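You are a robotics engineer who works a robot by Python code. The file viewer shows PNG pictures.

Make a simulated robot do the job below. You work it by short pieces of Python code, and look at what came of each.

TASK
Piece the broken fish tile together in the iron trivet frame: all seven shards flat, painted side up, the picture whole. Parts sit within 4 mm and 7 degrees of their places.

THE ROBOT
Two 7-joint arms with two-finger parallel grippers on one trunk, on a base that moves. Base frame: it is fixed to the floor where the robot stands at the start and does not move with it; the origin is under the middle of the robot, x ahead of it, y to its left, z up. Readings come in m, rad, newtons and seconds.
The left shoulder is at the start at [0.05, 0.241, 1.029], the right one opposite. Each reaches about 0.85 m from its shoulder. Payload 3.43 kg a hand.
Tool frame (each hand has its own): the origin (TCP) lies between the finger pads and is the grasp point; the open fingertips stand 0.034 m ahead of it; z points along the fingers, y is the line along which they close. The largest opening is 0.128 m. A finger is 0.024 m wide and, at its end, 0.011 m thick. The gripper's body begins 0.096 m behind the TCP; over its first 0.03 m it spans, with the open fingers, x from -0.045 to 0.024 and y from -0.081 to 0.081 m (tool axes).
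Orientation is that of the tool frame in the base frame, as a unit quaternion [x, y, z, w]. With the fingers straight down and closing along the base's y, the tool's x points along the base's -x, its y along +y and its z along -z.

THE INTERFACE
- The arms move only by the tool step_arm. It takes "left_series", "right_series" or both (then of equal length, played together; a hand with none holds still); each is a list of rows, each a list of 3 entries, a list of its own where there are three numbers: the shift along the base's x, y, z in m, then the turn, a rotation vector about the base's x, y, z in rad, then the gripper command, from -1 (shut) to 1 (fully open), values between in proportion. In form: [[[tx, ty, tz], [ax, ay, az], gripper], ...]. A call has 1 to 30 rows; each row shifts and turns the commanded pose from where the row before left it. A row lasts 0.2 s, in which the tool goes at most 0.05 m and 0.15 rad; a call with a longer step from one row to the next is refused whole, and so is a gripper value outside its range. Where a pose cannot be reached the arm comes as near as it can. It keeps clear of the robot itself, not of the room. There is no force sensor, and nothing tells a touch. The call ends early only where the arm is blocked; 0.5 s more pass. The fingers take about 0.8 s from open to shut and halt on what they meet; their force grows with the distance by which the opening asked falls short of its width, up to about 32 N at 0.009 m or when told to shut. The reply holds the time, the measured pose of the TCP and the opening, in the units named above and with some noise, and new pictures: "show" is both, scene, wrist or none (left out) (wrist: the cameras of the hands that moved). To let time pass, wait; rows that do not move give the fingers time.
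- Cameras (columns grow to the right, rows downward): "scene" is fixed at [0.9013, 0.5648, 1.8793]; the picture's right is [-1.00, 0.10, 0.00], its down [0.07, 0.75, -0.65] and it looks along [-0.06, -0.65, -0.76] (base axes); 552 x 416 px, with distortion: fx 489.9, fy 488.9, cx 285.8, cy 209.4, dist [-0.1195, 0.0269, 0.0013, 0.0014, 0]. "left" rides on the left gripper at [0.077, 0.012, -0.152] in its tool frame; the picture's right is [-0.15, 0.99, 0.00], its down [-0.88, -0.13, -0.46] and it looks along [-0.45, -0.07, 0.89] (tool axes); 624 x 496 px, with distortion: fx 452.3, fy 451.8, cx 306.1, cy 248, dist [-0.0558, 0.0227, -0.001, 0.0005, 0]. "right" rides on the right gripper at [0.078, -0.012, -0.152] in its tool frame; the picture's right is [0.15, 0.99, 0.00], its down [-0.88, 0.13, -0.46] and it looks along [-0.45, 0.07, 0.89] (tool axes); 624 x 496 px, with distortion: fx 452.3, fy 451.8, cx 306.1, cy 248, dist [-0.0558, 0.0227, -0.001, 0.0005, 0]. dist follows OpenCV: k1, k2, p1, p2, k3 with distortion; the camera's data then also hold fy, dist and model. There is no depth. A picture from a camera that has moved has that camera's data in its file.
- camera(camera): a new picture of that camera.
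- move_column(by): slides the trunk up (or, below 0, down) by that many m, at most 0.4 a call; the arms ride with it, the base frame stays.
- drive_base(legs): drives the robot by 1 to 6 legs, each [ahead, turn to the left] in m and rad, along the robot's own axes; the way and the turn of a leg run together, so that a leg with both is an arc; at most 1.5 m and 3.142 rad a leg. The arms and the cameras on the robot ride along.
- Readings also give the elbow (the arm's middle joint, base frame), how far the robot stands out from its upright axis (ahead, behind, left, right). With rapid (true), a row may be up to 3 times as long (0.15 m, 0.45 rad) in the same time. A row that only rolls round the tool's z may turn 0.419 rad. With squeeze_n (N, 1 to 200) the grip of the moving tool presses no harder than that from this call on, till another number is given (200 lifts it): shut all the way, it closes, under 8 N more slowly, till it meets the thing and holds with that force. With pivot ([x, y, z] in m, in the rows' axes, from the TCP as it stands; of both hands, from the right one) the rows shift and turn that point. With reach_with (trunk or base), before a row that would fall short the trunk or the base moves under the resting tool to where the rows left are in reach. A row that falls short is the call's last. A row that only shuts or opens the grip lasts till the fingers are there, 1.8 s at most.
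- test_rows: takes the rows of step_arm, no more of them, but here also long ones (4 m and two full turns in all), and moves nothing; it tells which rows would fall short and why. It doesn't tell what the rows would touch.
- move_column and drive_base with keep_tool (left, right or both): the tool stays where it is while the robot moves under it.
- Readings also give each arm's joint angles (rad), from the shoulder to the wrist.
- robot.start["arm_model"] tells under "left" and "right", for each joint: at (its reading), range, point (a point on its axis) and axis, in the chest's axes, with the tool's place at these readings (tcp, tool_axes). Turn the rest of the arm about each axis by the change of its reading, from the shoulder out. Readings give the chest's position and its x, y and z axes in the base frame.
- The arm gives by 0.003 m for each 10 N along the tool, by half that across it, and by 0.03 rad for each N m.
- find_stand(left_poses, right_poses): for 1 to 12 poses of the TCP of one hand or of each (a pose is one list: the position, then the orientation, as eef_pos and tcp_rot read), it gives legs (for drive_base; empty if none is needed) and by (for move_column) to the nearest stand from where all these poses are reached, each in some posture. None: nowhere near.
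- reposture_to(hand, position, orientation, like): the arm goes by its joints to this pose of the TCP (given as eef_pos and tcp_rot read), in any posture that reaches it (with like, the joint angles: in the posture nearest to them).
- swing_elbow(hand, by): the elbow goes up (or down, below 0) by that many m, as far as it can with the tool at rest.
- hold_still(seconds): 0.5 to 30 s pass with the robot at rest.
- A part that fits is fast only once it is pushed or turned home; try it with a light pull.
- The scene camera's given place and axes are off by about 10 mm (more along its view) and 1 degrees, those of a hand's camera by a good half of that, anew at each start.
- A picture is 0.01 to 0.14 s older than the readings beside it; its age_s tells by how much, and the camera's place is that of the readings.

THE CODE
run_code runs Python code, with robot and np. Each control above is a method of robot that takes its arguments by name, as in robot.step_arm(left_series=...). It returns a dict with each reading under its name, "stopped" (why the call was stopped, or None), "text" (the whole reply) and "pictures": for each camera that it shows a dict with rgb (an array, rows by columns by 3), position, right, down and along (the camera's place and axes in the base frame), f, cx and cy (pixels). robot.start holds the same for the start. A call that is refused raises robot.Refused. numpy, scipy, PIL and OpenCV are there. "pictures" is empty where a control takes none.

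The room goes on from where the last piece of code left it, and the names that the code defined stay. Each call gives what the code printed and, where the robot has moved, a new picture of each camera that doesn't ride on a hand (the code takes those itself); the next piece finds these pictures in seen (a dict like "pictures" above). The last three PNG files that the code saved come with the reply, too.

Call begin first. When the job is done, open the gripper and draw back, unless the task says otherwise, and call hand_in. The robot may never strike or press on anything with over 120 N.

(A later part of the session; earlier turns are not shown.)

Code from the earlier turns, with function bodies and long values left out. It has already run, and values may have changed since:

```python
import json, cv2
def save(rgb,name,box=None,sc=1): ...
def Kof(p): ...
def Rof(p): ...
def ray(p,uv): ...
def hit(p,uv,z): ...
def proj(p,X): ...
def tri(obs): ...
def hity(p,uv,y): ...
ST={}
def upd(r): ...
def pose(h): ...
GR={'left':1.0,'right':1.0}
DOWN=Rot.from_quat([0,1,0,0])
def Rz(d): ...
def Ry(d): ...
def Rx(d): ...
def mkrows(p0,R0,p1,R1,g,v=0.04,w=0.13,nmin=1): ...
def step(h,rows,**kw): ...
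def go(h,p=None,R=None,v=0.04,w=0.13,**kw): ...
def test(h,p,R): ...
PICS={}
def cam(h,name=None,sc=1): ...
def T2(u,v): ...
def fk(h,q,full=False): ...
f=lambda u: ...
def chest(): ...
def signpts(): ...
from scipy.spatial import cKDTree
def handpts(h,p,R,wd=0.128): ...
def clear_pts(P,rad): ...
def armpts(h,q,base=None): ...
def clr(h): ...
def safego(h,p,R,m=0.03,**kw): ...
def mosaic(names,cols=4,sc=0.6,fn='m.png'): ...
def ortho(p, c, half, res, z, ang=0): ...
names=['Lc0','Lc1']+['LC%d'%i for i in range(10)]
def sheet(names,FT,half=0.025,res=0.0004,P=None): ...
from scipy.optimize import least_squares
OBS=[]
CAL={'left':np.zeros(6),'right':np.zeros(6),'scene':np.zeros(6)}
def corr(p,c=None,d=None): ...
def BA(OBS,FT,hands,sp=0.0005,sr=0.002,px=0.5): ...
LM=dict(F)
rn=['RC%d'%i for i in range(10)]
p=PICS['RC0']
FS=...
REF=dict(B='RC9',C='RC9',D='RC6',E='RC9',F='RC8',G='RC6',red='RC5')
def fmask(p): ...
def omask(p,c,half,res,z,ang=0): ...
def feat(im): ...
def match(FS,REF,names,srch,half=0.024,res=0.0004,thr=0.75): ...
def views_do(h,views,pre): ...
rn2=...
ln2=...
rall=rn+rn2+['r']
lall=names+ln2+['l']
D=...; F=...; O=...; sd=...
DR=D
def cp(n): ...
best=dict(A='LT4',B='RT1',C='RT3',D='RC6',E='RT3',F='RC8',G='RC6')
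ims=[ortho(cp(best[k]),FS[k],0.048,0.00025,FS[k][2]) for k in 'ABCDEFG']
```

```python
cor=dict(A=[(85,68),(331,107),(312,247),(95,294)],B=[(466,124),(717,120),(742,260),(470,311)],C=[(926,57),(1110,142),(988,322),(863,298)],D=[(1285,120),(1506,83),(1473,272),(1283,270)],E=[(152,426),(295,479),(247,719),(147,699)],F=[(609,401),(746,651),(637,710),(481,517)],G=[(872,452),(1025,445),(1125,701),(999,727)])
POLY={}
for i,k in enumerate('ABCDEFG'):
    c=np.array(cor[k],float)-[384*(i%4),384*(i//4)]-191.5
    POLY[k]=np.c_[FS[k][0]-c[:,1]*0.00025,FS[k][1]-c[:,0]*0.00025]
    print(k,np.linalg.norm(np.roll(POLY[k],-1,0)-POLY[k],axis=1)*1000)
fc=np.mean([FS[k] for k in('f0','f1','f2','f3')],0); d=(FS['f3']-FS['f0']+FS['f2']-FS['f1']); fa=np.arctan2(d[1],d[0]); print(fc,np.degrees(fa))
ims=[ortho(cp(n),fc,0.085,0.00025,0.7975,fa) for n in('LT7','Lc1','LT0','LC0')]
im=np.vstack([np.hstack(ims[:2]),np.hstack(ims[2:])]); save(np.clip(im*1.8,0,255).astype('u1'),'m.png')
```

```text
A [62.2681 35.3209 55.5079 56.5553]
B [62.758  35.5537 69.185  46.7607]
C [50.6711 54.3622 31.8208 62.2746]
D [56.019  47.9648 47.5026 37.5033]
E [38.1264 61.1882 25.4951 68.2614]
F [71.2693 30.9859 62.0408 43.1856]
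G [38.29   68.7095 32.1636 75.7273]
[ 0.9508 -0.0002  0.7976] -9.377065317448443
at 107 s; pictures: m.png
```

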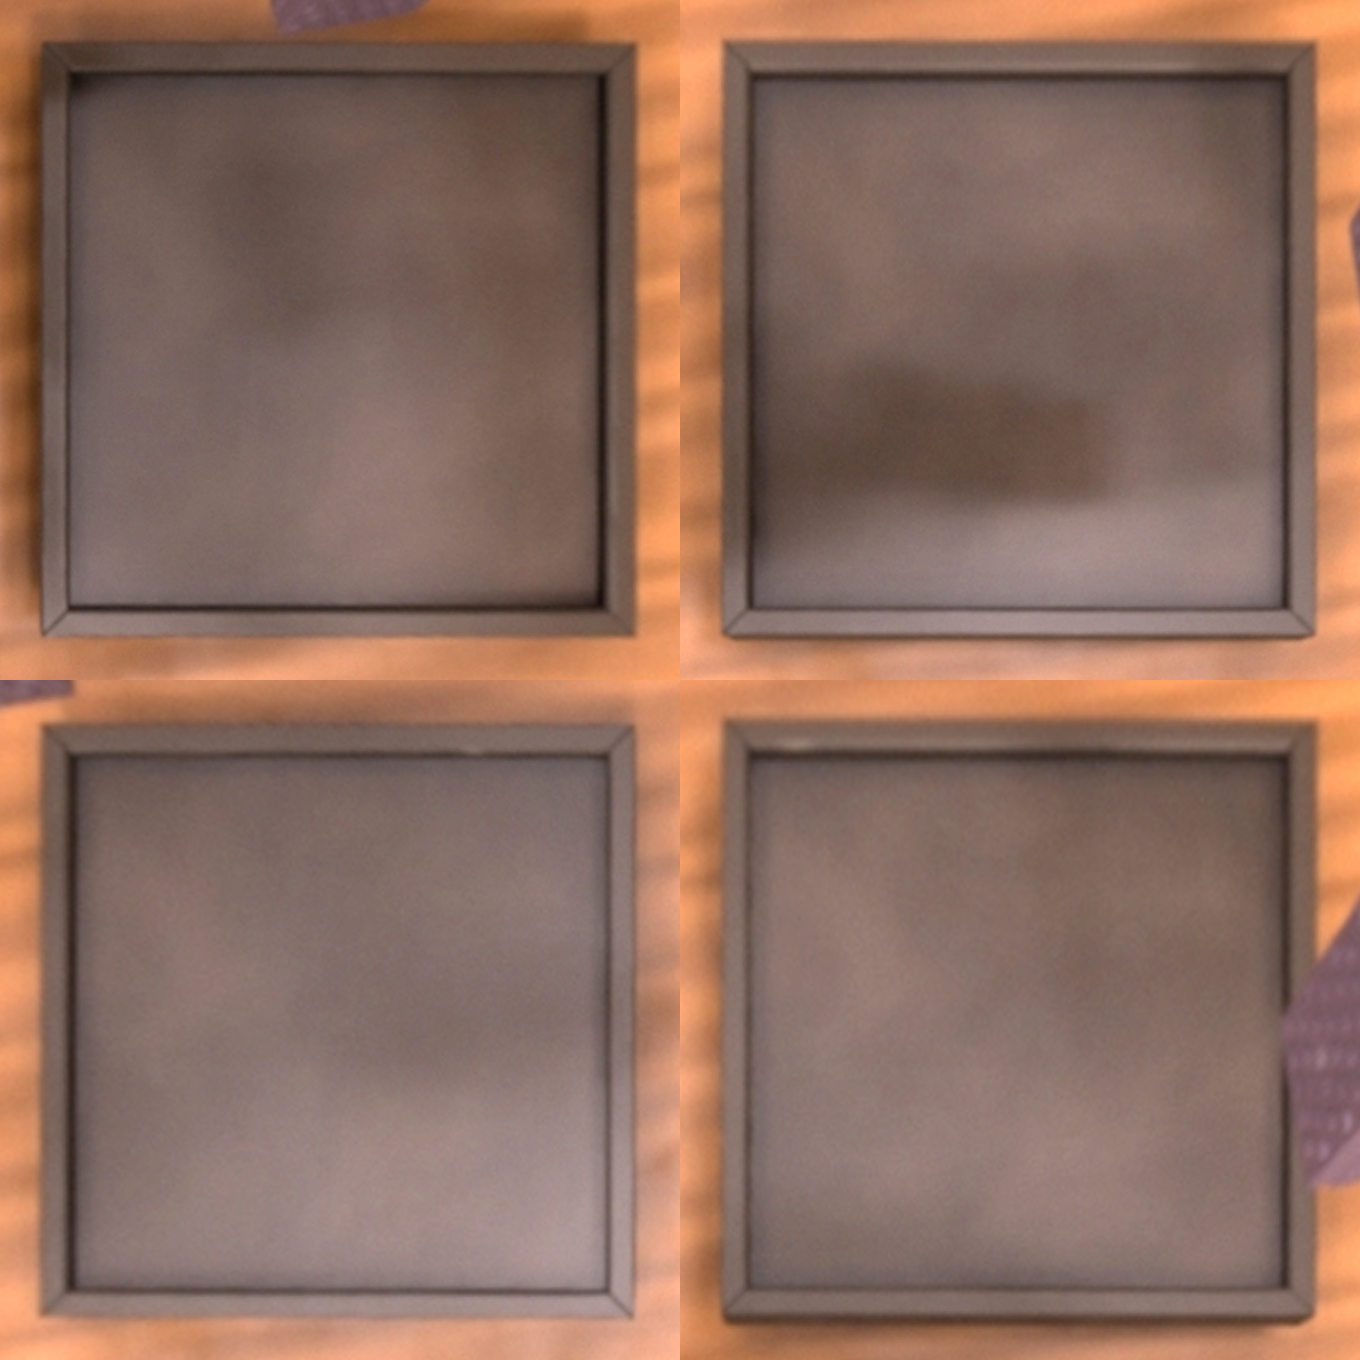

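```python
from scipy.ndimage import map_coordinates,gaussian_filter1d
def R2(a): return np.array([[np.cos(a),-np.sin(a)],[np.sin(a),np.cos(a)]])
def normals(P):
    d=np.roll(P,-1,0)-P; d/=np.linalg.norm(d,axis=1)[:,None]; n=np.c_[-d[:,1],d[:,0]]
    if np.dot(n[0],P[0]-P.mean(0))<0:n=-n
    return n
def centroid(P):
    Q=np.roll(P,-1,0); cr=P[:,0]*Q[:,1]-Q[:,0]*P[:,1]; return ((P+Q)*cr[:,None]).sum(0)/(3*cr.sum())
def edgepts(q,P,z,rng=0.0016):
    im=q['rgb'].astype('f4'); gim=im[...,1]; N=normals(P); out=[]; fm=fmask(q) if q['hand']!='scene' else None
    s_=np.arange(-rng-0.001,rng+0.001,0.0001)
    for i in range(4):
        a,b=P[i],P[(i+1)%4]; pts=[]
        for t in np.linspace(0.08,0.92,24):
            c=a+(b-a)*t; uv=proj(q,np.c_[c+np.outer(s_,N[i]),np.full(len(s_),z)])
            if uv.min()<2 or uv[:,0].max()>620 or uv[:,1].max()>490: continue
            if fm is not None and fm[int(uv[len(uv)//2,1]),int(uv[len(uv)//2,0])]==0: continue
            v=map_coordinates(gim,[uv[:,1],uv[:,0]],order=1); g=-gaussian_filter1d(v,3,order=1); j=10+np.argmax(g[10:-10])
            if g[j]>4: pts.append(c+s_[j]*N[i])
        out.append(np.array(pts).reshape(-1,2))
    return out
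def refine(P,qs,z):
    E=[edgepts(q,P,z) for q in qs]; L=[]
    for i in range(4):
        pts=np.vstack([e[i] for e in E]); vx,vy,x0,y0=cv2.fitLine((pts*1000).astype('f4'),cv2.DIST_HUBER,0.2,0.001,0.001).ravel()
        n=np.array([-vy,vx],float); L.append((n,n@np.array([x0,y0],float)/1000))
    return np.array([np.linalg.solve([L[i-1][0],L[i][0]],[L[i-1][1],L[i][1]]) for i in range(4)])
for k in 'ABCDEFG':
    qs=[cp(o[0]) for o in O if o[1]==k and PICS[o[0]]['position'][2]<1.16]
    P=refine(POLY[k],qs,FS[k][2]); print(k,len(qs),np.abs(P-POLY[k]).max()*1000,np.linalg.norm(np.roll(P,-1,0)-P,axis=1)*1000); POLY[k]=P
# outer edges: index -> outward direction in tile axes
OUT=dict(A={3:90},B={1:90,2:0},C={0:180},D={3:90,2:180},E={1:0,2:270},F={0:270,1:180},G={2:270})
OUT['D']={3:90,2:180}
ADJ=[('A',0,'B',0),('A',2,'D',0),('A',1,'G',0),('B',3,'E',0),('B',3,'G',0),('D',1,'C',1),('A',1,'C',1),('C',2,'G',3),('F',3,'G',3),('C',3,'F',2),('E',3,'G',1)]
LOC={};TH0={};C0={}
for k in POLY:
    N=normals(POLY[k]); w=np.linalg.norm(np.roll(POLY[k],-1,0)-POLY[k],axis=1)
    an=[np.exp(1j*(np.arctan2(N[i,1],N[i,0])-np.radians(d)))*w[i] for i,d in OUT[k].items()]
    print(k,np.degrees(np.angle(an)))
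    TH0[k]=np.angle(sum(an)); C0[k]=centroid(POLY[k]); LOC[k]=(POLY[k]-C0[k])@R2(TH0[k])
KS=list('ABCDEFG'); H=0.1345/2
def layout(fixg=None):
    def res(x):
        T={k:LOC[k]@R2(x[16+i]).T+x[2*i:2*i+2] for i,k in enumerate(KS)}; g,m=x[14:16]; o=[]
        for k in KS:
            for i,d in OUT[k].items():
                n=np.array([np.cos(np.radians(d)),np.sin(np.radians(d))]); o+=list(H-m-T[k][[i,(i+1)%4]]@n)
        for a_,i,b_,j in ADJ:
            n=normals(T[a_])[i]; d=np.array([-n[1],n[0]]); pa=T[a_][[i,(i+1)%4]]; pb=T[b_][[j,(j+1)%4]]
            sa=np.sort(pa@d); sb=pb@d; o_=np.argsort(sb)
            for s_ in(max(sa[0],sb.min()),min(sa[1],sb.max())): o.append(np.interp(s_,sb[o_],(pb@n)[o_])-pa[0]@n-g)
        if fixg is not None:o.append((g-fixg*m)*10)
        return np.array(o)*1000
    x0=np.r_[0,.04,.045,.035,-.04,0,-.045,.045,.05,-.03,-.035,-.05,.02,-.03,.001,.001,np.zeros(7)]
    so=least_squares(res,x0,x_scale=0.001); print('g,m',so.x[14:16]*1000,'rms',np.sqrt(np.mean(so.fun**2)),np.degrees(so.x[16:]))
    return {k:so.x[2*i:2*i+2] for i,k in enumerate(KS)},{k:so.x[16+i] for i,k in enumerate(KS)}
TP0,_=layout(); TP,TA=layout(1.0)
for k in KS: LOC[k]=LOC[k]@R2(TA[k]).T; TH0[k]-=TA[k]; print(k,TP[k]*1000,TP0[k]*1000)
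RES=0.0002
TEX={};
def polymask(P,half,res):
    n=int(round(2*half/res)); m=np.zeros((n,n),np.uint8)
    cv2.fillPoly(m,[np.round((np.c_[P[:,0],-P[:,1]]/res+(n-1)/2)*16).astype(np.int32)],255,shift=4); return m
for k in KS: TEX[k]=ortho(cp(best[k]),C0[k],0.05,RES,FS[k][2],TH0[k]+np.pi/2)
can=np.full((1200,1200,3),50,np.uint8)
for k in KS:
    m=polymask(LOC[k],0.05,RES)>0; u,v=int(round(350+TP[k][0]/RES)),int(round(350-TP[k][1]/RES)); can[v:v+500,u:u+500][m]=TEX[k][m]
    cv2.putText(can,k,(u+240,v+260),0,1,(0,0,0),2)
    for i in range(4):
        c=(LOC[k][i]+LOC[k][(i+1)%4])/2-normals(LOC[k])[i]*0.003; cv2.putText(can,str(i),(int(u+244+c[0]/RES),int(v+256-c[1]/RES)),0,0.6,(255,0,255),2)
    N=normals(LOC[k]); print(k,'normals',np.degrees(np.arctan2(N[:,1],N[:,0])).round(1),'TH0',np.degrees(TH0[k]).round(1),C0[k])
cv2.rectangle(can,(int(600-H/RES),)*2,(int(600+H/RES),)*2,(255,255,255),1)
save(can[220:980,220:980],'m.png')
```

```text
A 7 0.925543310245025 [62.8484 35.7961 56.5556 57.3269]
B 6 0.3649202870080748 [62.6511 35.9481 69.5714 46.6111]
C 8 0.32820914020836867 [50.7979 54.6459 31.423  62.1757]
D 11 0.23106608577905252 [56.3055 48.1637 47.4862 37.4033]
E 14 0.3406012064053332 [38.304  61.4413 25.4373 68.7143]
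F 9 0.7838389610533847 [71.595  31.5043 62.3791 43.9669]
G 5 0.6541320573031362 [38.5528 69.0456 32.7797 76.3585]
A [2.1423]
B [-169.4613 -169.5058]
C [155.3769]
D [-0.6967 -0.6946]
E [-101.2812 -101.1641]
F [28.6771 28.6737]
G [-78.2787]
g,m [1.1208 1.2113] rms 0.14259621971880412 [ 0.5631 -0.3449  0.0233  0.1629 -0.0887 -0.0171  0.1014]
g,m [1.1704 1.1706] rms 0.14116302775901324 [ 0.5601 -0.3445  0.0203  0.1609 -0.0961 -0.0198  0.0902]
A [ 1.3323 39.0845] [ 1.3326 39.0475]
B [45.8371 31.764 ] [45.7939 31.738 ]
C [-39.6418  -8.0368] [-39.5974  -8.0337]
D [-44.2603  39.341 ] [-44.2145  39.2973]
E [ 49.8889 -31.7834] [ 49.8406 -31.7506]
F [-30.9982 -47.7734] [-30.9567 -47.7264]
G [ 15.1654 -29.7996] [ 15.1612 -29.7746]
A normals [ -10.4  -99.2 -169.1   90.6] TH0 1.6 [ 0.9301 -0.201 ]
B normals [170.4  89.7  -0.4 -99.9] TH0 -169.1 [ 1.0113 -0.6213]
C normals [-180.    80.5   13.4  -79.6] TH0 155.4 [ 1.0282 -0.7328]
D normals [  10.5  -99.3 -179.8   90.2] TH0 -0.9 [ 0.9145 -0.7603]
E normals [  80.7   -0.1  -90.  -169.8] TH0 -101.2 [ 0.916  -0.6925]
F normals [-90.  180.  100.4  13.4] TH0 28.7 [ 0.8064 -0.7181]
G normals [  80.6   10.3  -89.9 -166.7] TH0 -78.4 [ 0.7848 -0.6081]
at 107 s; pictures: m.png
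```

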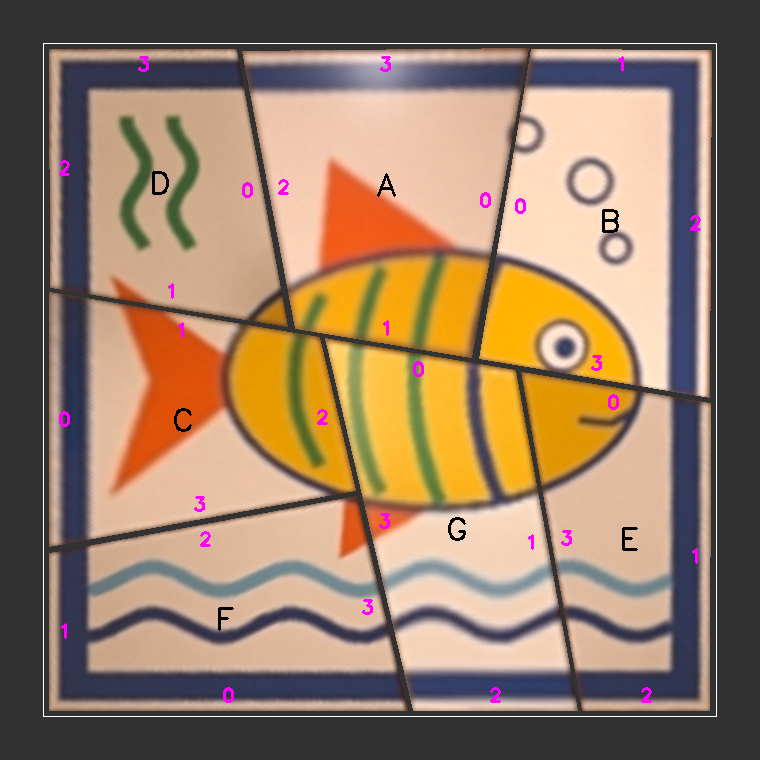

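```python
def grid(im,c,half,res,stepm=0.02):
    im=im.copy(); n=im.shape[0]
    for x in np.arange(np.ceil((c[0]-half)/stepm)*stepm,c[0]+half,stepm):
        v=int(round((c[0]-x)/res+(n-1)/2)); cv2.line(im,(0,v),(12,v),(0,255,0),1); cv2.putText(im,'%.2f'%x,(14,v+4),0,0.35,(0,255,0),1); cv2.line(im,(n//2-5,v),(n//2+5,v),(0,255,0),1)
    for y in np.arange(np.ceil((c[1]-half)/stepm)*stepm,c[1]+half,stepm):
        u=int(round((c[1]-y)/res+(n-1)/2)); cv2.line(im,(u,n-1),(u,n-12),(0,255,0),1); cv2.putText(im,'%.2f'%y,(u-16,n-16),0,0.3,(0,255,0),1); cv2.line(im,(u,n//2-5),(u,n//2+5),(0,255,0),1)
    return im
c=[1.03,-0.74]
ims=[grid(ortho(cp(n),c,0.12,0.0005,0.783),c,0.12,0.0005) for n in('RT0','RT1','RC3','RC0','RT3','RC2')]
save(np.vstack([np.hstack(ims[:3]),np.hstack(ims[3:])]),'m.png')
# thickness: overlay of the outline at several depths
ims=[]
for k,n in(('B','RC9'),('E','RT3'),('A','LT4'),('D','RC6')):
    q=cp(n); uv=proj(q,np.c_[POLY[k],np.full(4,FS[k][2])]); u0,v0=(uv.mean(0)-62).astype(int); sc=6
    im=cv2.resize(q['rgb'][max(v0,0):v0+124,u0:u0+124],None,fx=sc,fy=sc,interpolation=cv2.INTER_CUBIC); v0=max(v0,0)
    for dz,col in((0,(0,255,0)),(0.008,(0,255,255)),(0.012,(255,0,255))):
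        w=(proj(q,np.c_[POLY[k],np.full(4,FS[k][2]-dz)])-[u0,v0]+0.5)*sc-0.5
        for i in range(4):
            for t in(0,.25,.5,.75): cv2.circle(im,tuple(np.round(w[i]*(1-t)+w[(i+1)%4]*t).astype(int)),1,col,-1)
    ims.append(cv2.copyMakeBorder(im,0,744-im.shape[0],0,744-im.shape[1],0))
save(np.vstack([np.hstack(ims[:2]),np.hstack(ims[2:])]),'m2.png')
print('ridge',tri([(cp('l'),f((219,280))),(cp('r'),f((886,331)))]),tri([(cp('RC0'),f((843,176))),(cp('r'),f((83,181)))]))
print('front edge',hit(cp('RC5'),np.array([(420-374,500-298),(620-374,525-298)])/0.6,0.783))
```

```text
ridge [ 0.8049 -0.0918  1.0433] [ 0.7943 -0.5129  1.0457]
front edge [[ 0.6259 -0.4469  0.783 ]
 [ 0.6259 -0.8078  0.783 ]]
at 107 s; pictures: m.png, m2.png
```

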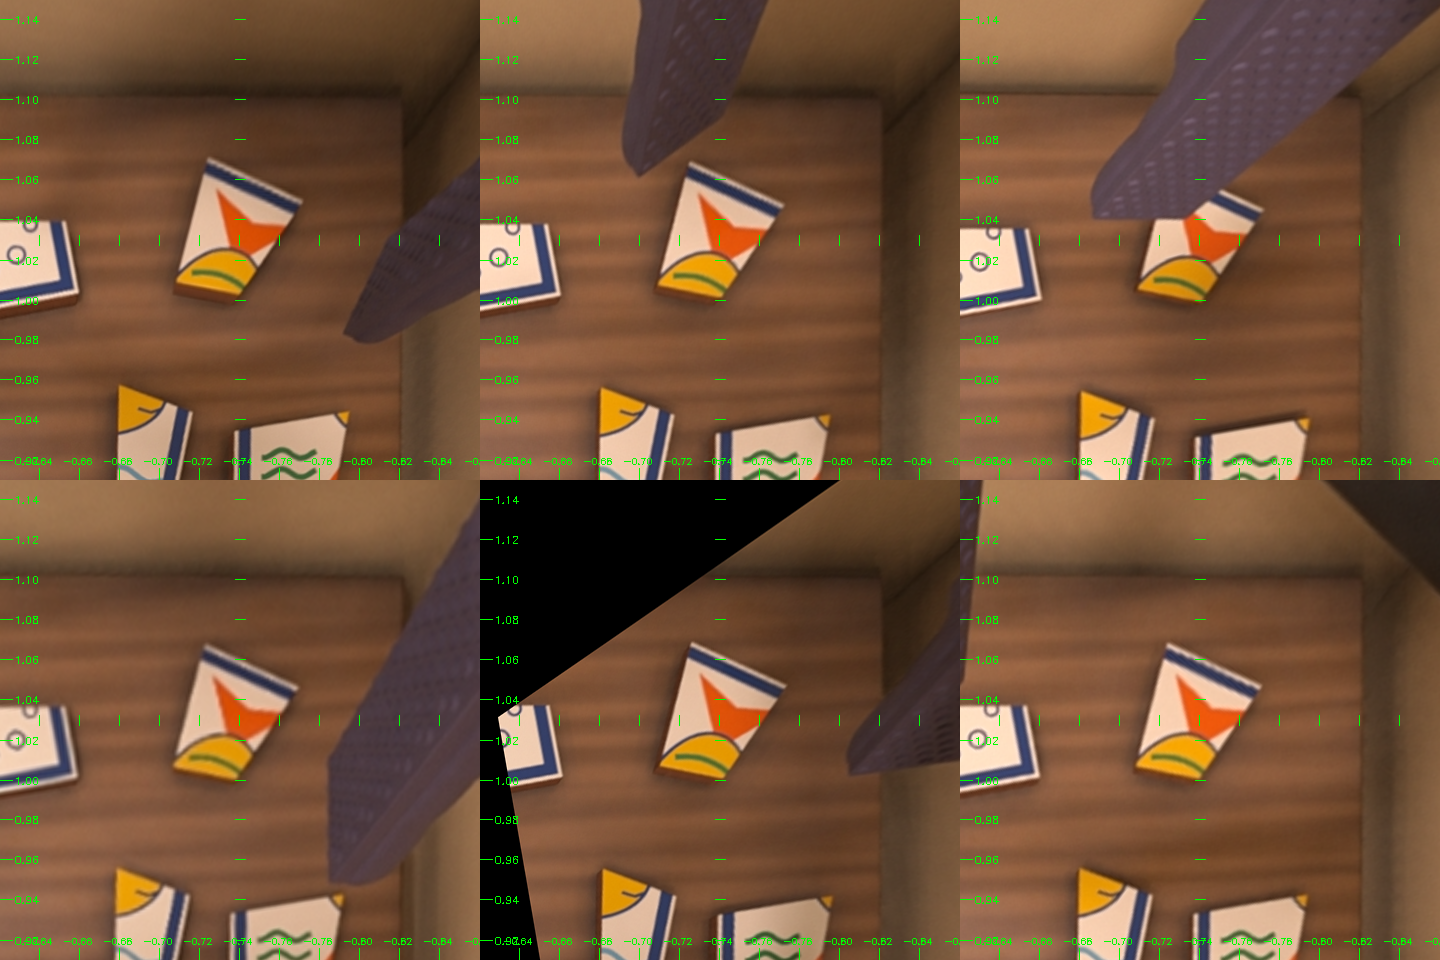

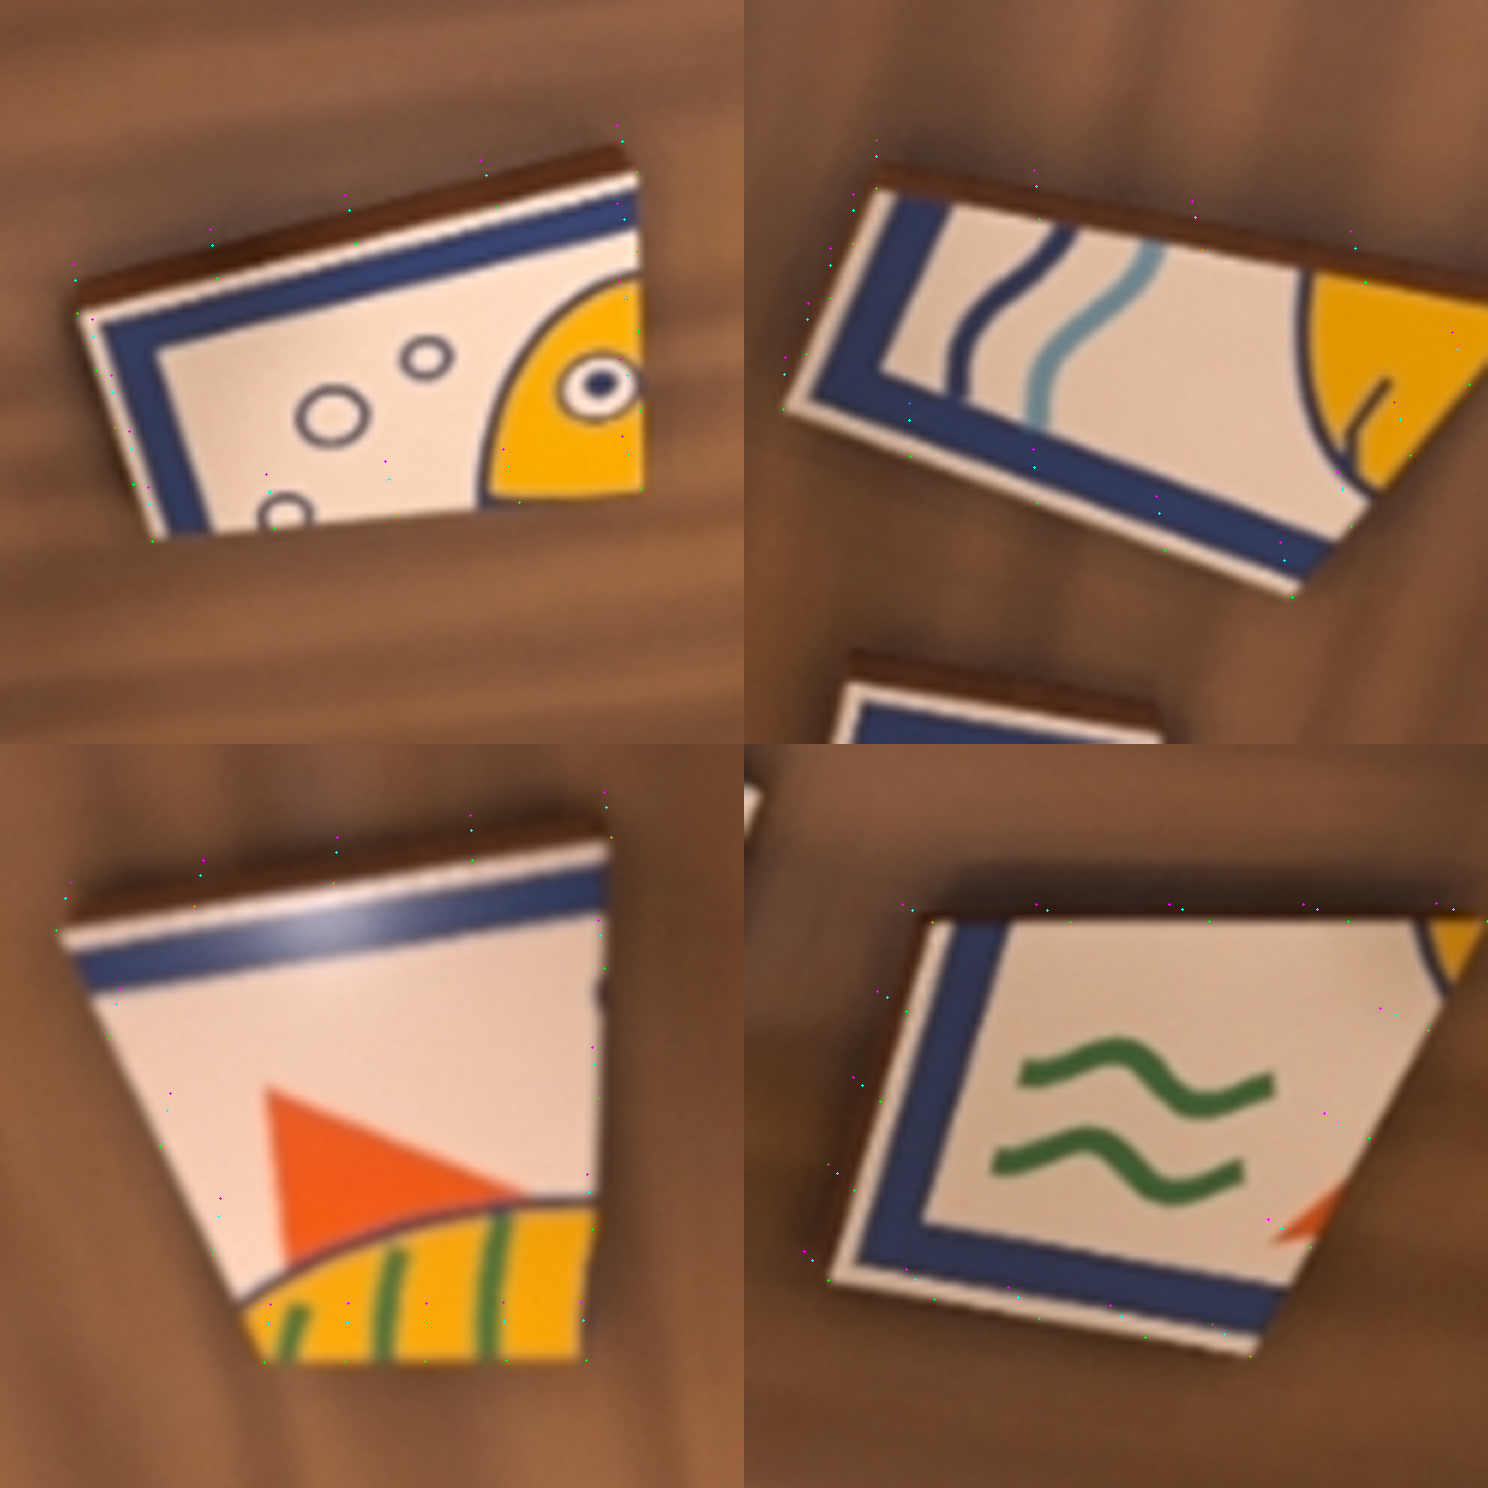

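```python
XW=1.105;YW=-0.825;ZT=0.783
def signpts():
    P=[]
    for y in np.linspace(-0.518,-0.088,60):
        for t in np.linspace(0,1,40): P.append([0.655+t*0.150,y,ZT+t*(1.050-ZT)])
    for y in(-0.17,-0.44):
        for t in np.linspace(0,1,20): P.append([0.845-t*0.06,y,ZT+t*0.2])
    for y in np.linspace(0.25,0.7,30):
        for t in np.linspace(0,1,20): P.append([0.89+t*0.16,y,ZT+t*(1.055-ZT)])
    return np.array(P)
SG=cKDTree(signpts())
TIP=0.034
def grip(h,g,**kw):
    GR[h]=float(g); return step(h,[[[0,0,0],[0,0,0],float(g)]],**kw)
def gw(w): return float(np.clip(w/0.064-1,-1,1))
def rel(h,d,rv=(0,0,0),n=1):
    return step(h,[[(np.array(d)/n).tolist(),(np.array(rv)/n).tolist(),GR[h]]]*n)
def probe(h,nmax=12,dz=0.001):
    z0=pose(h)[0][2]; log=[z0]
    for i in range(nmax):
        r=rel(h,[0,0,-dz]); log.append(pose(h)[0][2])
        if r['stopped'] or (i>=3 and log[-4]-log[-1]<0.0011): break
    print('tip z',np.array(log)-TIP); return log
grip('left',-1); print(ST['left_gripper_width'])
safego('left',[0.96,0.107,0.88],Rz(270)*DOWN)
safego('left',[0.96,0.107,ZT+TIP+0.012],Rz(270)*DOWN,v=0.02)
safego('left',[0.96,0.107,ZT+TIP+0.006],Rz(270)*DOWN,v=0.02)
print(pose('left')[0],ST['left_tcp_rot'])
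cam('left','t',1.5)
lg=probe('left')
print(pose('left')[0],ST['left_tcp_rot'])
for i in range(5): rel('left',[0,0,0.001]); print(pose('left')[0][2]-TIP)
rel('left',[0,0,0.03]);
```

```text
0.0001
[0.9602 0.1079 0.823 ] [0.706, 0.708, -0.002, -0.001]
tip z [0.789  0.788  0.7859 0.7859 0.7857 0.7841 0.7841 0.7824 0.7817 0.779  0.779  0.779  0.779 ]
[0.9595 0.1084 0.813 ] [0.706, 0.708, -0.002, -0.001]
0.7789999999999999
0.7789999999999999
0.7799999999999999
0.7818999999999999
0.7822
at 120 s; pictures: scene, t.png
```

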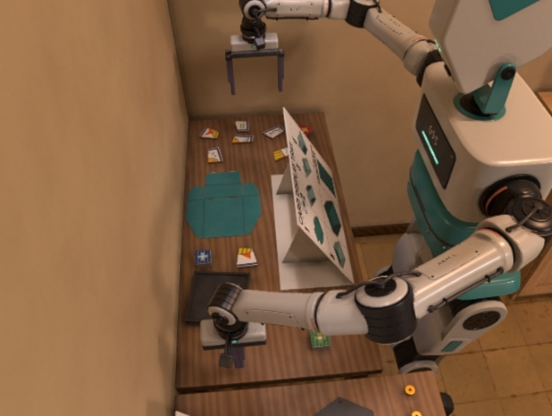

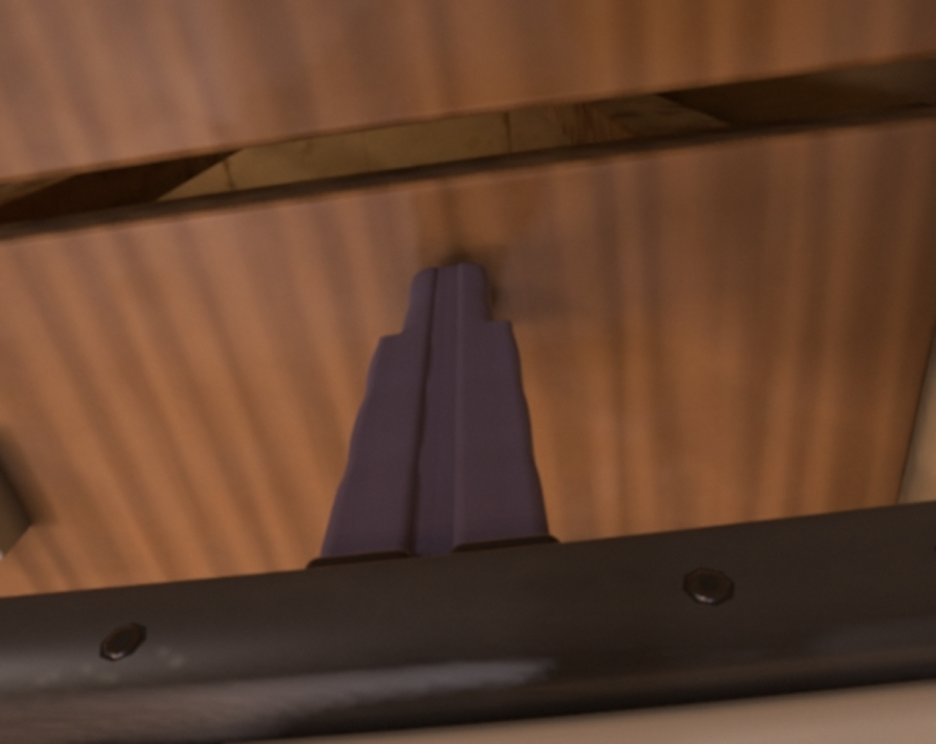

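```python
def probe2(h,n,dz=0.001):
    z0=pose(h)[0][2]; log=[z0]
    for i in range(n):
        r=rel(h,[0,0,-dz]); log.append(pose(h)[0][2])
        if r['stopped'] or (i>=3 and log[-4]-log[-1]<0.0011): break
    for j in range(5): rel(h,[0,0,dz]); log.append(pose(h)[0][2])
    cmd=np.r_[-np.arange(i+2),-(i+1)+np.arange(1,6)]*dz; log=np.array(log)-TIP
    off=np.mean((log-cmd)[[0,1,2,-1]])
    print('cmd ',np.round((cmd+off)*1000,1));print('meas',np.round(log*1000,1))
Rf=Rz(270+np.degrees(fa))*DOWN
safego('left',[0.95,0.06,0.86],Rf); safego('left',[0.951,0.0,0.845],Rf,v=0.02); safego('left',[0.951,0.0,0.799+TIP],Rf,v=0.02)
probe2('left',15); rel('left',[0,0,0.02])
pr=fc[:2]+R2(fa)@[0,0.079]
safego('left',[*pr,0.85],Rf,v=0.02); safego('left',[*pr,0.803+TIP],Rf,v=0.02)
probe2('left',12); cam('left','t',1.5); rel('left',[0,0,0.03])
grip('right',-1)
safego('right',[0.89,-0.615,0.90],Rz(-45)*DOWN);safego('right',[0.89,-0.615,0.80+TIP],Rz(-45)*DOWN,v=0.02);safego('right',[0.89,-0.615,0.789+TIP],Rz(-45)*DOWN,v=0.02); print(clr('right'))
probe2('right',15); cam('right','t2',1.5); rel('right',[0,0,0.08],n=2);
```

```text
cmd  [802. 801. 800. 799. 798. 799. 800. 801. 802. 803.]
meas [801.7 801.7 801.7 801.7 801.7 801.7 801.7 801.7 800.9 800.9]
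cmd  [800.7 799.7 798.7 797.7 796.7 795.7 794.7 793.7 792.7 791.7 790.7 789.7 788.7 789.7 790.7 791.7 792.7 793.7]
meas [801.5 800.  798.1 798.  796.2 795.2 795.  794.3 793.6 791.3 791.1 789.4 789.7 789.6 790.1 792.5 793.4 793.2]
Traceback (most recent call last):
  File "code25", line 18, in <module>
    safego('right',[0.89,-0.615,0.90],Rz(-45)*DOWN);safego('right',[0.89,-0.615,0.80+TIP],Rz(-45)*DOWN,v=0.02);safego('right',[0.89,-0.615,0.789+TIP],Rz(-45)*DOWN,v=0.02); print(clr('right'))
    ~~~~~~^^^^^^^^^^^^^^^^^^^^^^^^^^^^^^^^^^^^^^^^^
  File "code13", line 7, in safego
    if min(worst.values())<m: raise Exception('too near %s'%worst)
                              ^^^^^^^^^^^^^^^^^^^^^^^^^^^^^^^^^^^^
Exception: too near {'sign': 0.024, 'wx': 0.126, 'wy': 0.121}
at 139 s; pictures: scene, t.png
```

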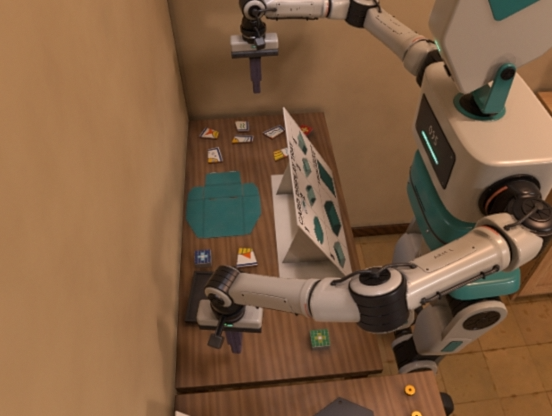

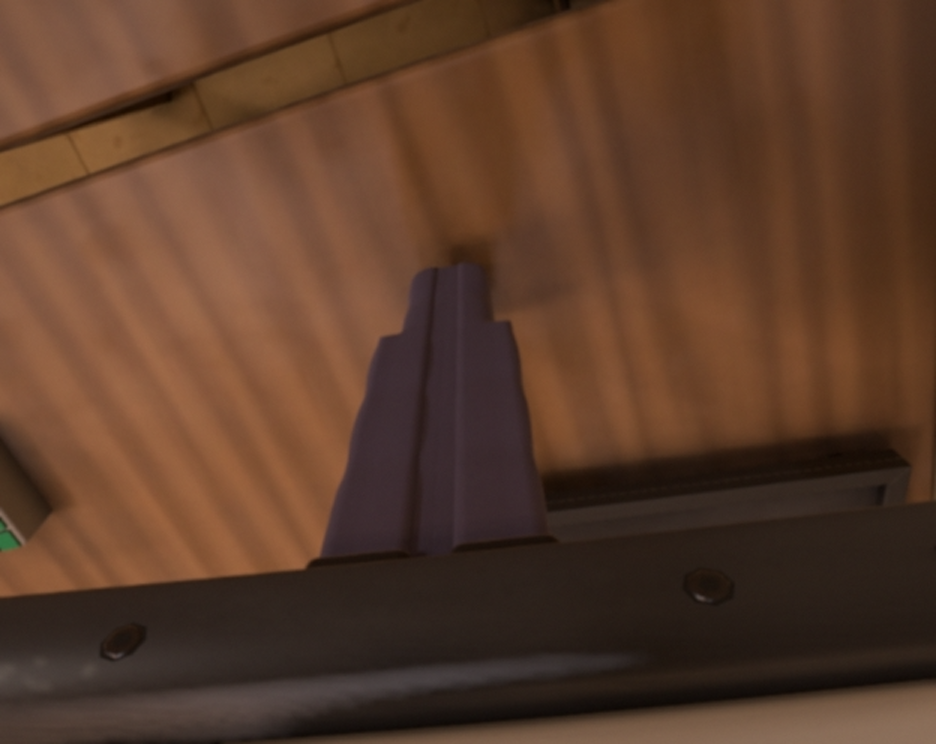

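```python
print(pose('left')[0])
safego('left',[0.95,0.06,0.95],Rz(270)*DOWN); grip('left',1)
safego('left',[0.95,0.0,0.97],Rz(270)*DOWN); upd(robot.hold_still(seconds=0.5))
cam('left','F0',1.5)
sc=cam('scene'); save(sc['rgb'],'s.png',(150,200,400,416),4)
```

```text
[0.963  0.0778 0.858 ]
at 142 s; pictures: scene, F0.png, s.png
```

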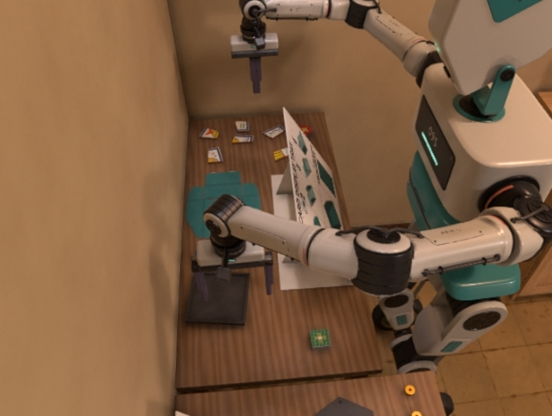

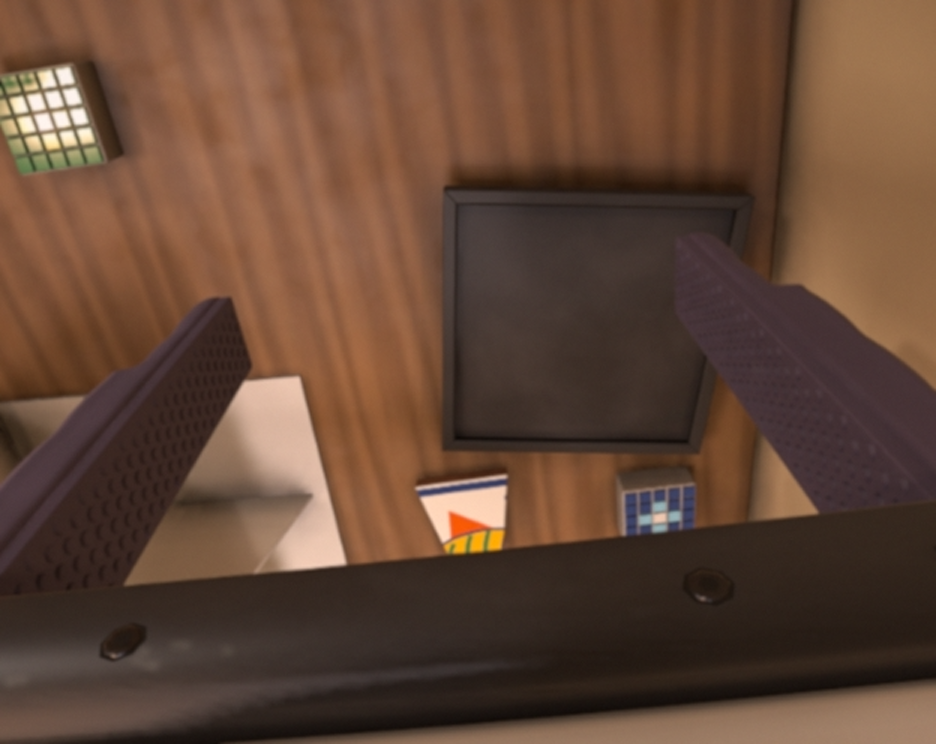

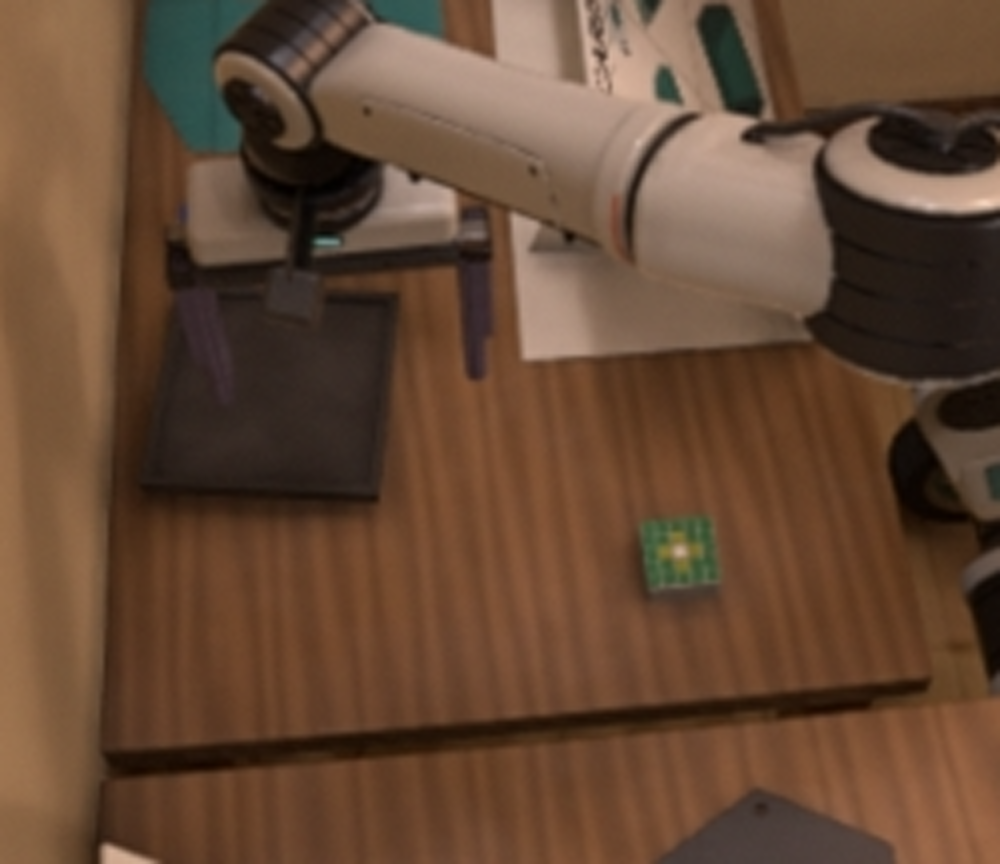

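```python
fn=views_do('left',[([0.98,-0.04,0.90],Rz(270)*DOWN),([0.98,0.0,0.86],Rz(270)*Ry(-25)*DOWN),([0.97,0.05,0.84],Rz(270)*Ry(-40)*DOWN),([0.96,-0.02,0.92],Rz(240)*DOWN),([0.96,-0.03,0.93],Rz(295)*DOWN)],'FA')
q=corr(PICS['F0']); W=hit(q,np.array([(444,189),(753,196),(699,451),(443,449)])/1.5,0.7976); print(W,np.linalg.norm(W-np.roll(W,1,0),axis=1))
fc=W.mean(0); d=W[1]-W[0]+W[2]-W[3]; fa=np.arctan2(d[1],d[0]); print(fc,np.degrees(fa))
ims=[ortho(corr(PICS[n]),fc,0.085,0.00025,0.7975,fa) for n in('FA0','FA1','FA3','FA4')]
im=np.vstack([np.hstack(ims[:2]),np.hstack(ims[2:])]); save(np.clip(im*1.8,0,255).astype('u1'),'m.png')
save(np.clip(PICS['FA2']['rgb']*1.6,0,255).astype('u1'),'m2.png',sc=2.3)
```

```text
ERR [-0.0035  0.0017 -0.0013] 0.11460882805729417 t: 143.3
left_eef_pos: [0.9835, -0.0417, 0.9013]
left_tcp_rot: [0.707, 0.707, 0.0, -0.001]
left_gripper_width: 0.128
left_joint angles: [1.616, 0.089, -2.063, 0.771, -1.18, 1.276, 2.175]
left_elbow: [0.7342, 0.1068, 1.2168]
right_eef_pos: [0.8603, -0.6393, 1.048]
right_tcp_rot: [0.707, 0.708, 0.0, -
0 {'sign': 0.127, 'wx': 0.073, 'wy': 0.733} {'sign': 0.098, 'wx': 0.04, 'wy': 0.731} [1.616, 0.089, -2.063, 0.771, -1.18, 1.276, 2.175]
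1 {'sign': 0.116, 'wx': 0.079, 'wy': 0.86} {'sign': 0.08, 'wx': 0.045, 'wy': 0.8} [1.438, 0.417, -1.852, 0.869, -0.998, 1.08, 1.827]
2 too near {'sign': 0.009, 'wx': 0.045, 'wy': 0.8}
3 {'sign': 0.142, 'wx': 0.097, 'wy': 0.755} {'sign': 0.093, 'wx': 0.065, 'wy': 0.726} [1.691, 0.241, -2.04, 1.04, -1.236, 1.262, 1.759]
4 {'sign': 0.144, 'wx': 0.096, 'wy': 0.744} {'sign': 0.084, 'wx': 0.053, 'wy': 0.719} [1.73, 0.199, -2.094, 1.018, -1.162, 1.251, 2.716]
[[ 0.9452  0.0035  0.7976]
 [ 1.0908 -0.0179  0.7976]
 [ 1.0699 -0.1627  0.7976]
 [ 0.924  -0.1425  0.7976]] [0.1476 0.1472 0.1463 0.1473]
[ 1.0075 -0.0799  0.7976] -8.138395373249073
Traceback (most recent call last):
  File "code27", line 7, in <module>
    save(np.clip(PICS['FA2']['rgb']*1.6,0,255).astype('u1'),'m2.png',sc=2.3)
                 ~~~~^^^^^^^
KeyError: 'FA2'
at 150 s; pictures: scene, m.png
```

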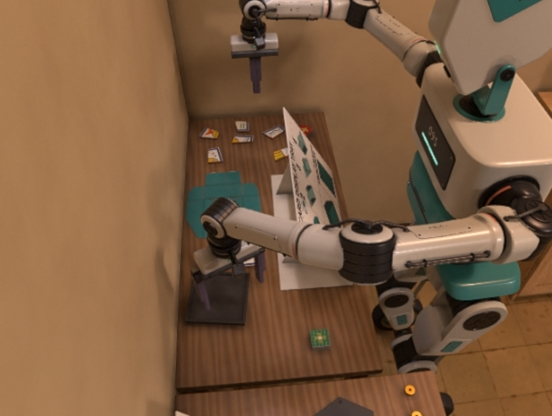

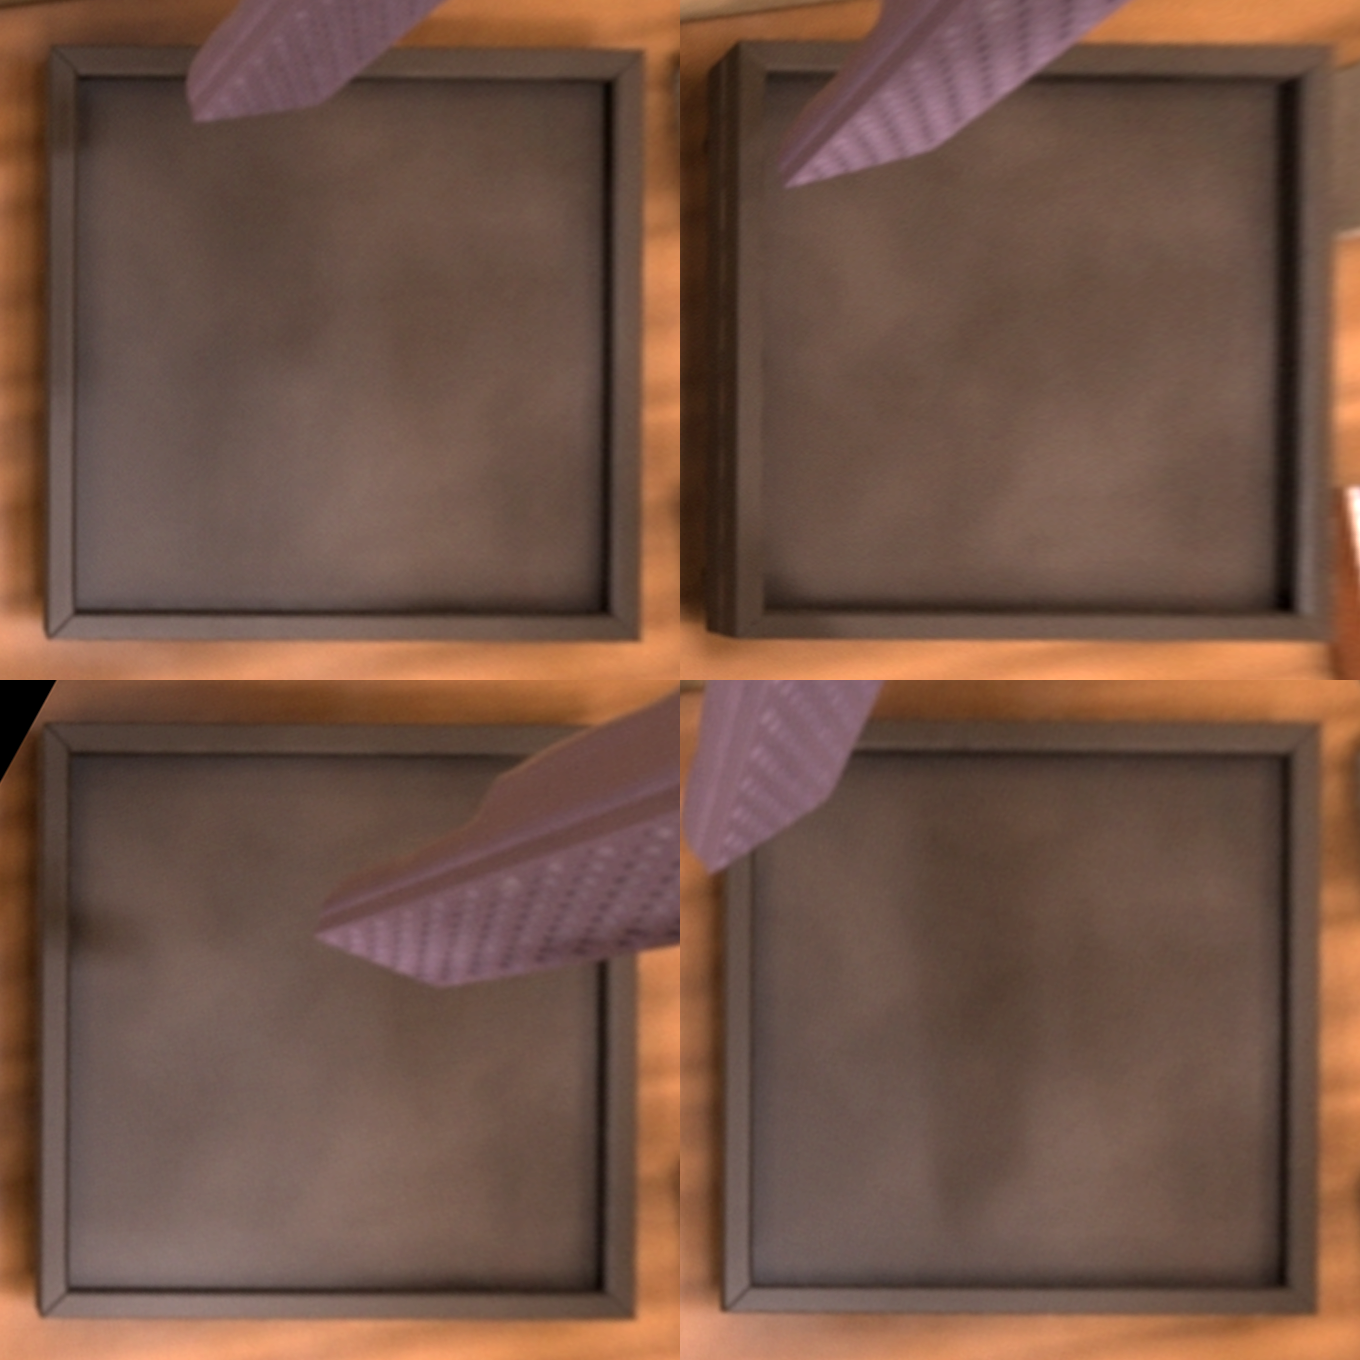

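```python
c=[1.15,-0.86]; ims=[]
for n in('RT0','RT1','RC3','RC0','RC7','RC1'):
    im=ortho(cp(n),c,0.12,0.0005,0.783).astype('f4'); im=cv2.GaussianBlur(im,(0,0),1.5); im=np.clip((im-30)*2.0,0,255).astype('u1')
    o=cp(n)['position']
    for X,col in(((1.11,-0.83),(255,0,0)),((1.11,-0.85),(0,255,255)),((1.13,-0.83),(0,0,255))):
        for t in np.linspace(1,1.4,14):
            w=o[:2]+(np.array(X)-o[:2])*t; cv2.circle(im,(int((c[1]-w[1])/0.0005+239.5),int((c[0]-w[0])/0.0005+239.5)),1,col,-1)
    ims.append(grid(im,c,0.12,0.0005)); print(n,o)
save(np.vstack([np.hstack(ims[:3]),np.hstack(ims[3:])]),'m.png')
```

```text
RT0 [ 0.8061 -0.6282  1.0469]
RT1 [ 0.8309 -0.5852  1.0882]
RC3 [ 0.8885 -0.5523  1.1559]
RC0 [ 0.7701 -0.6413  1.2741]
RC7 [ 0.8904 -0.5806  1.0764]
RC1 [ 0.8007 -0.6486  1.1753]
at 150 s; pictures: m.png
```

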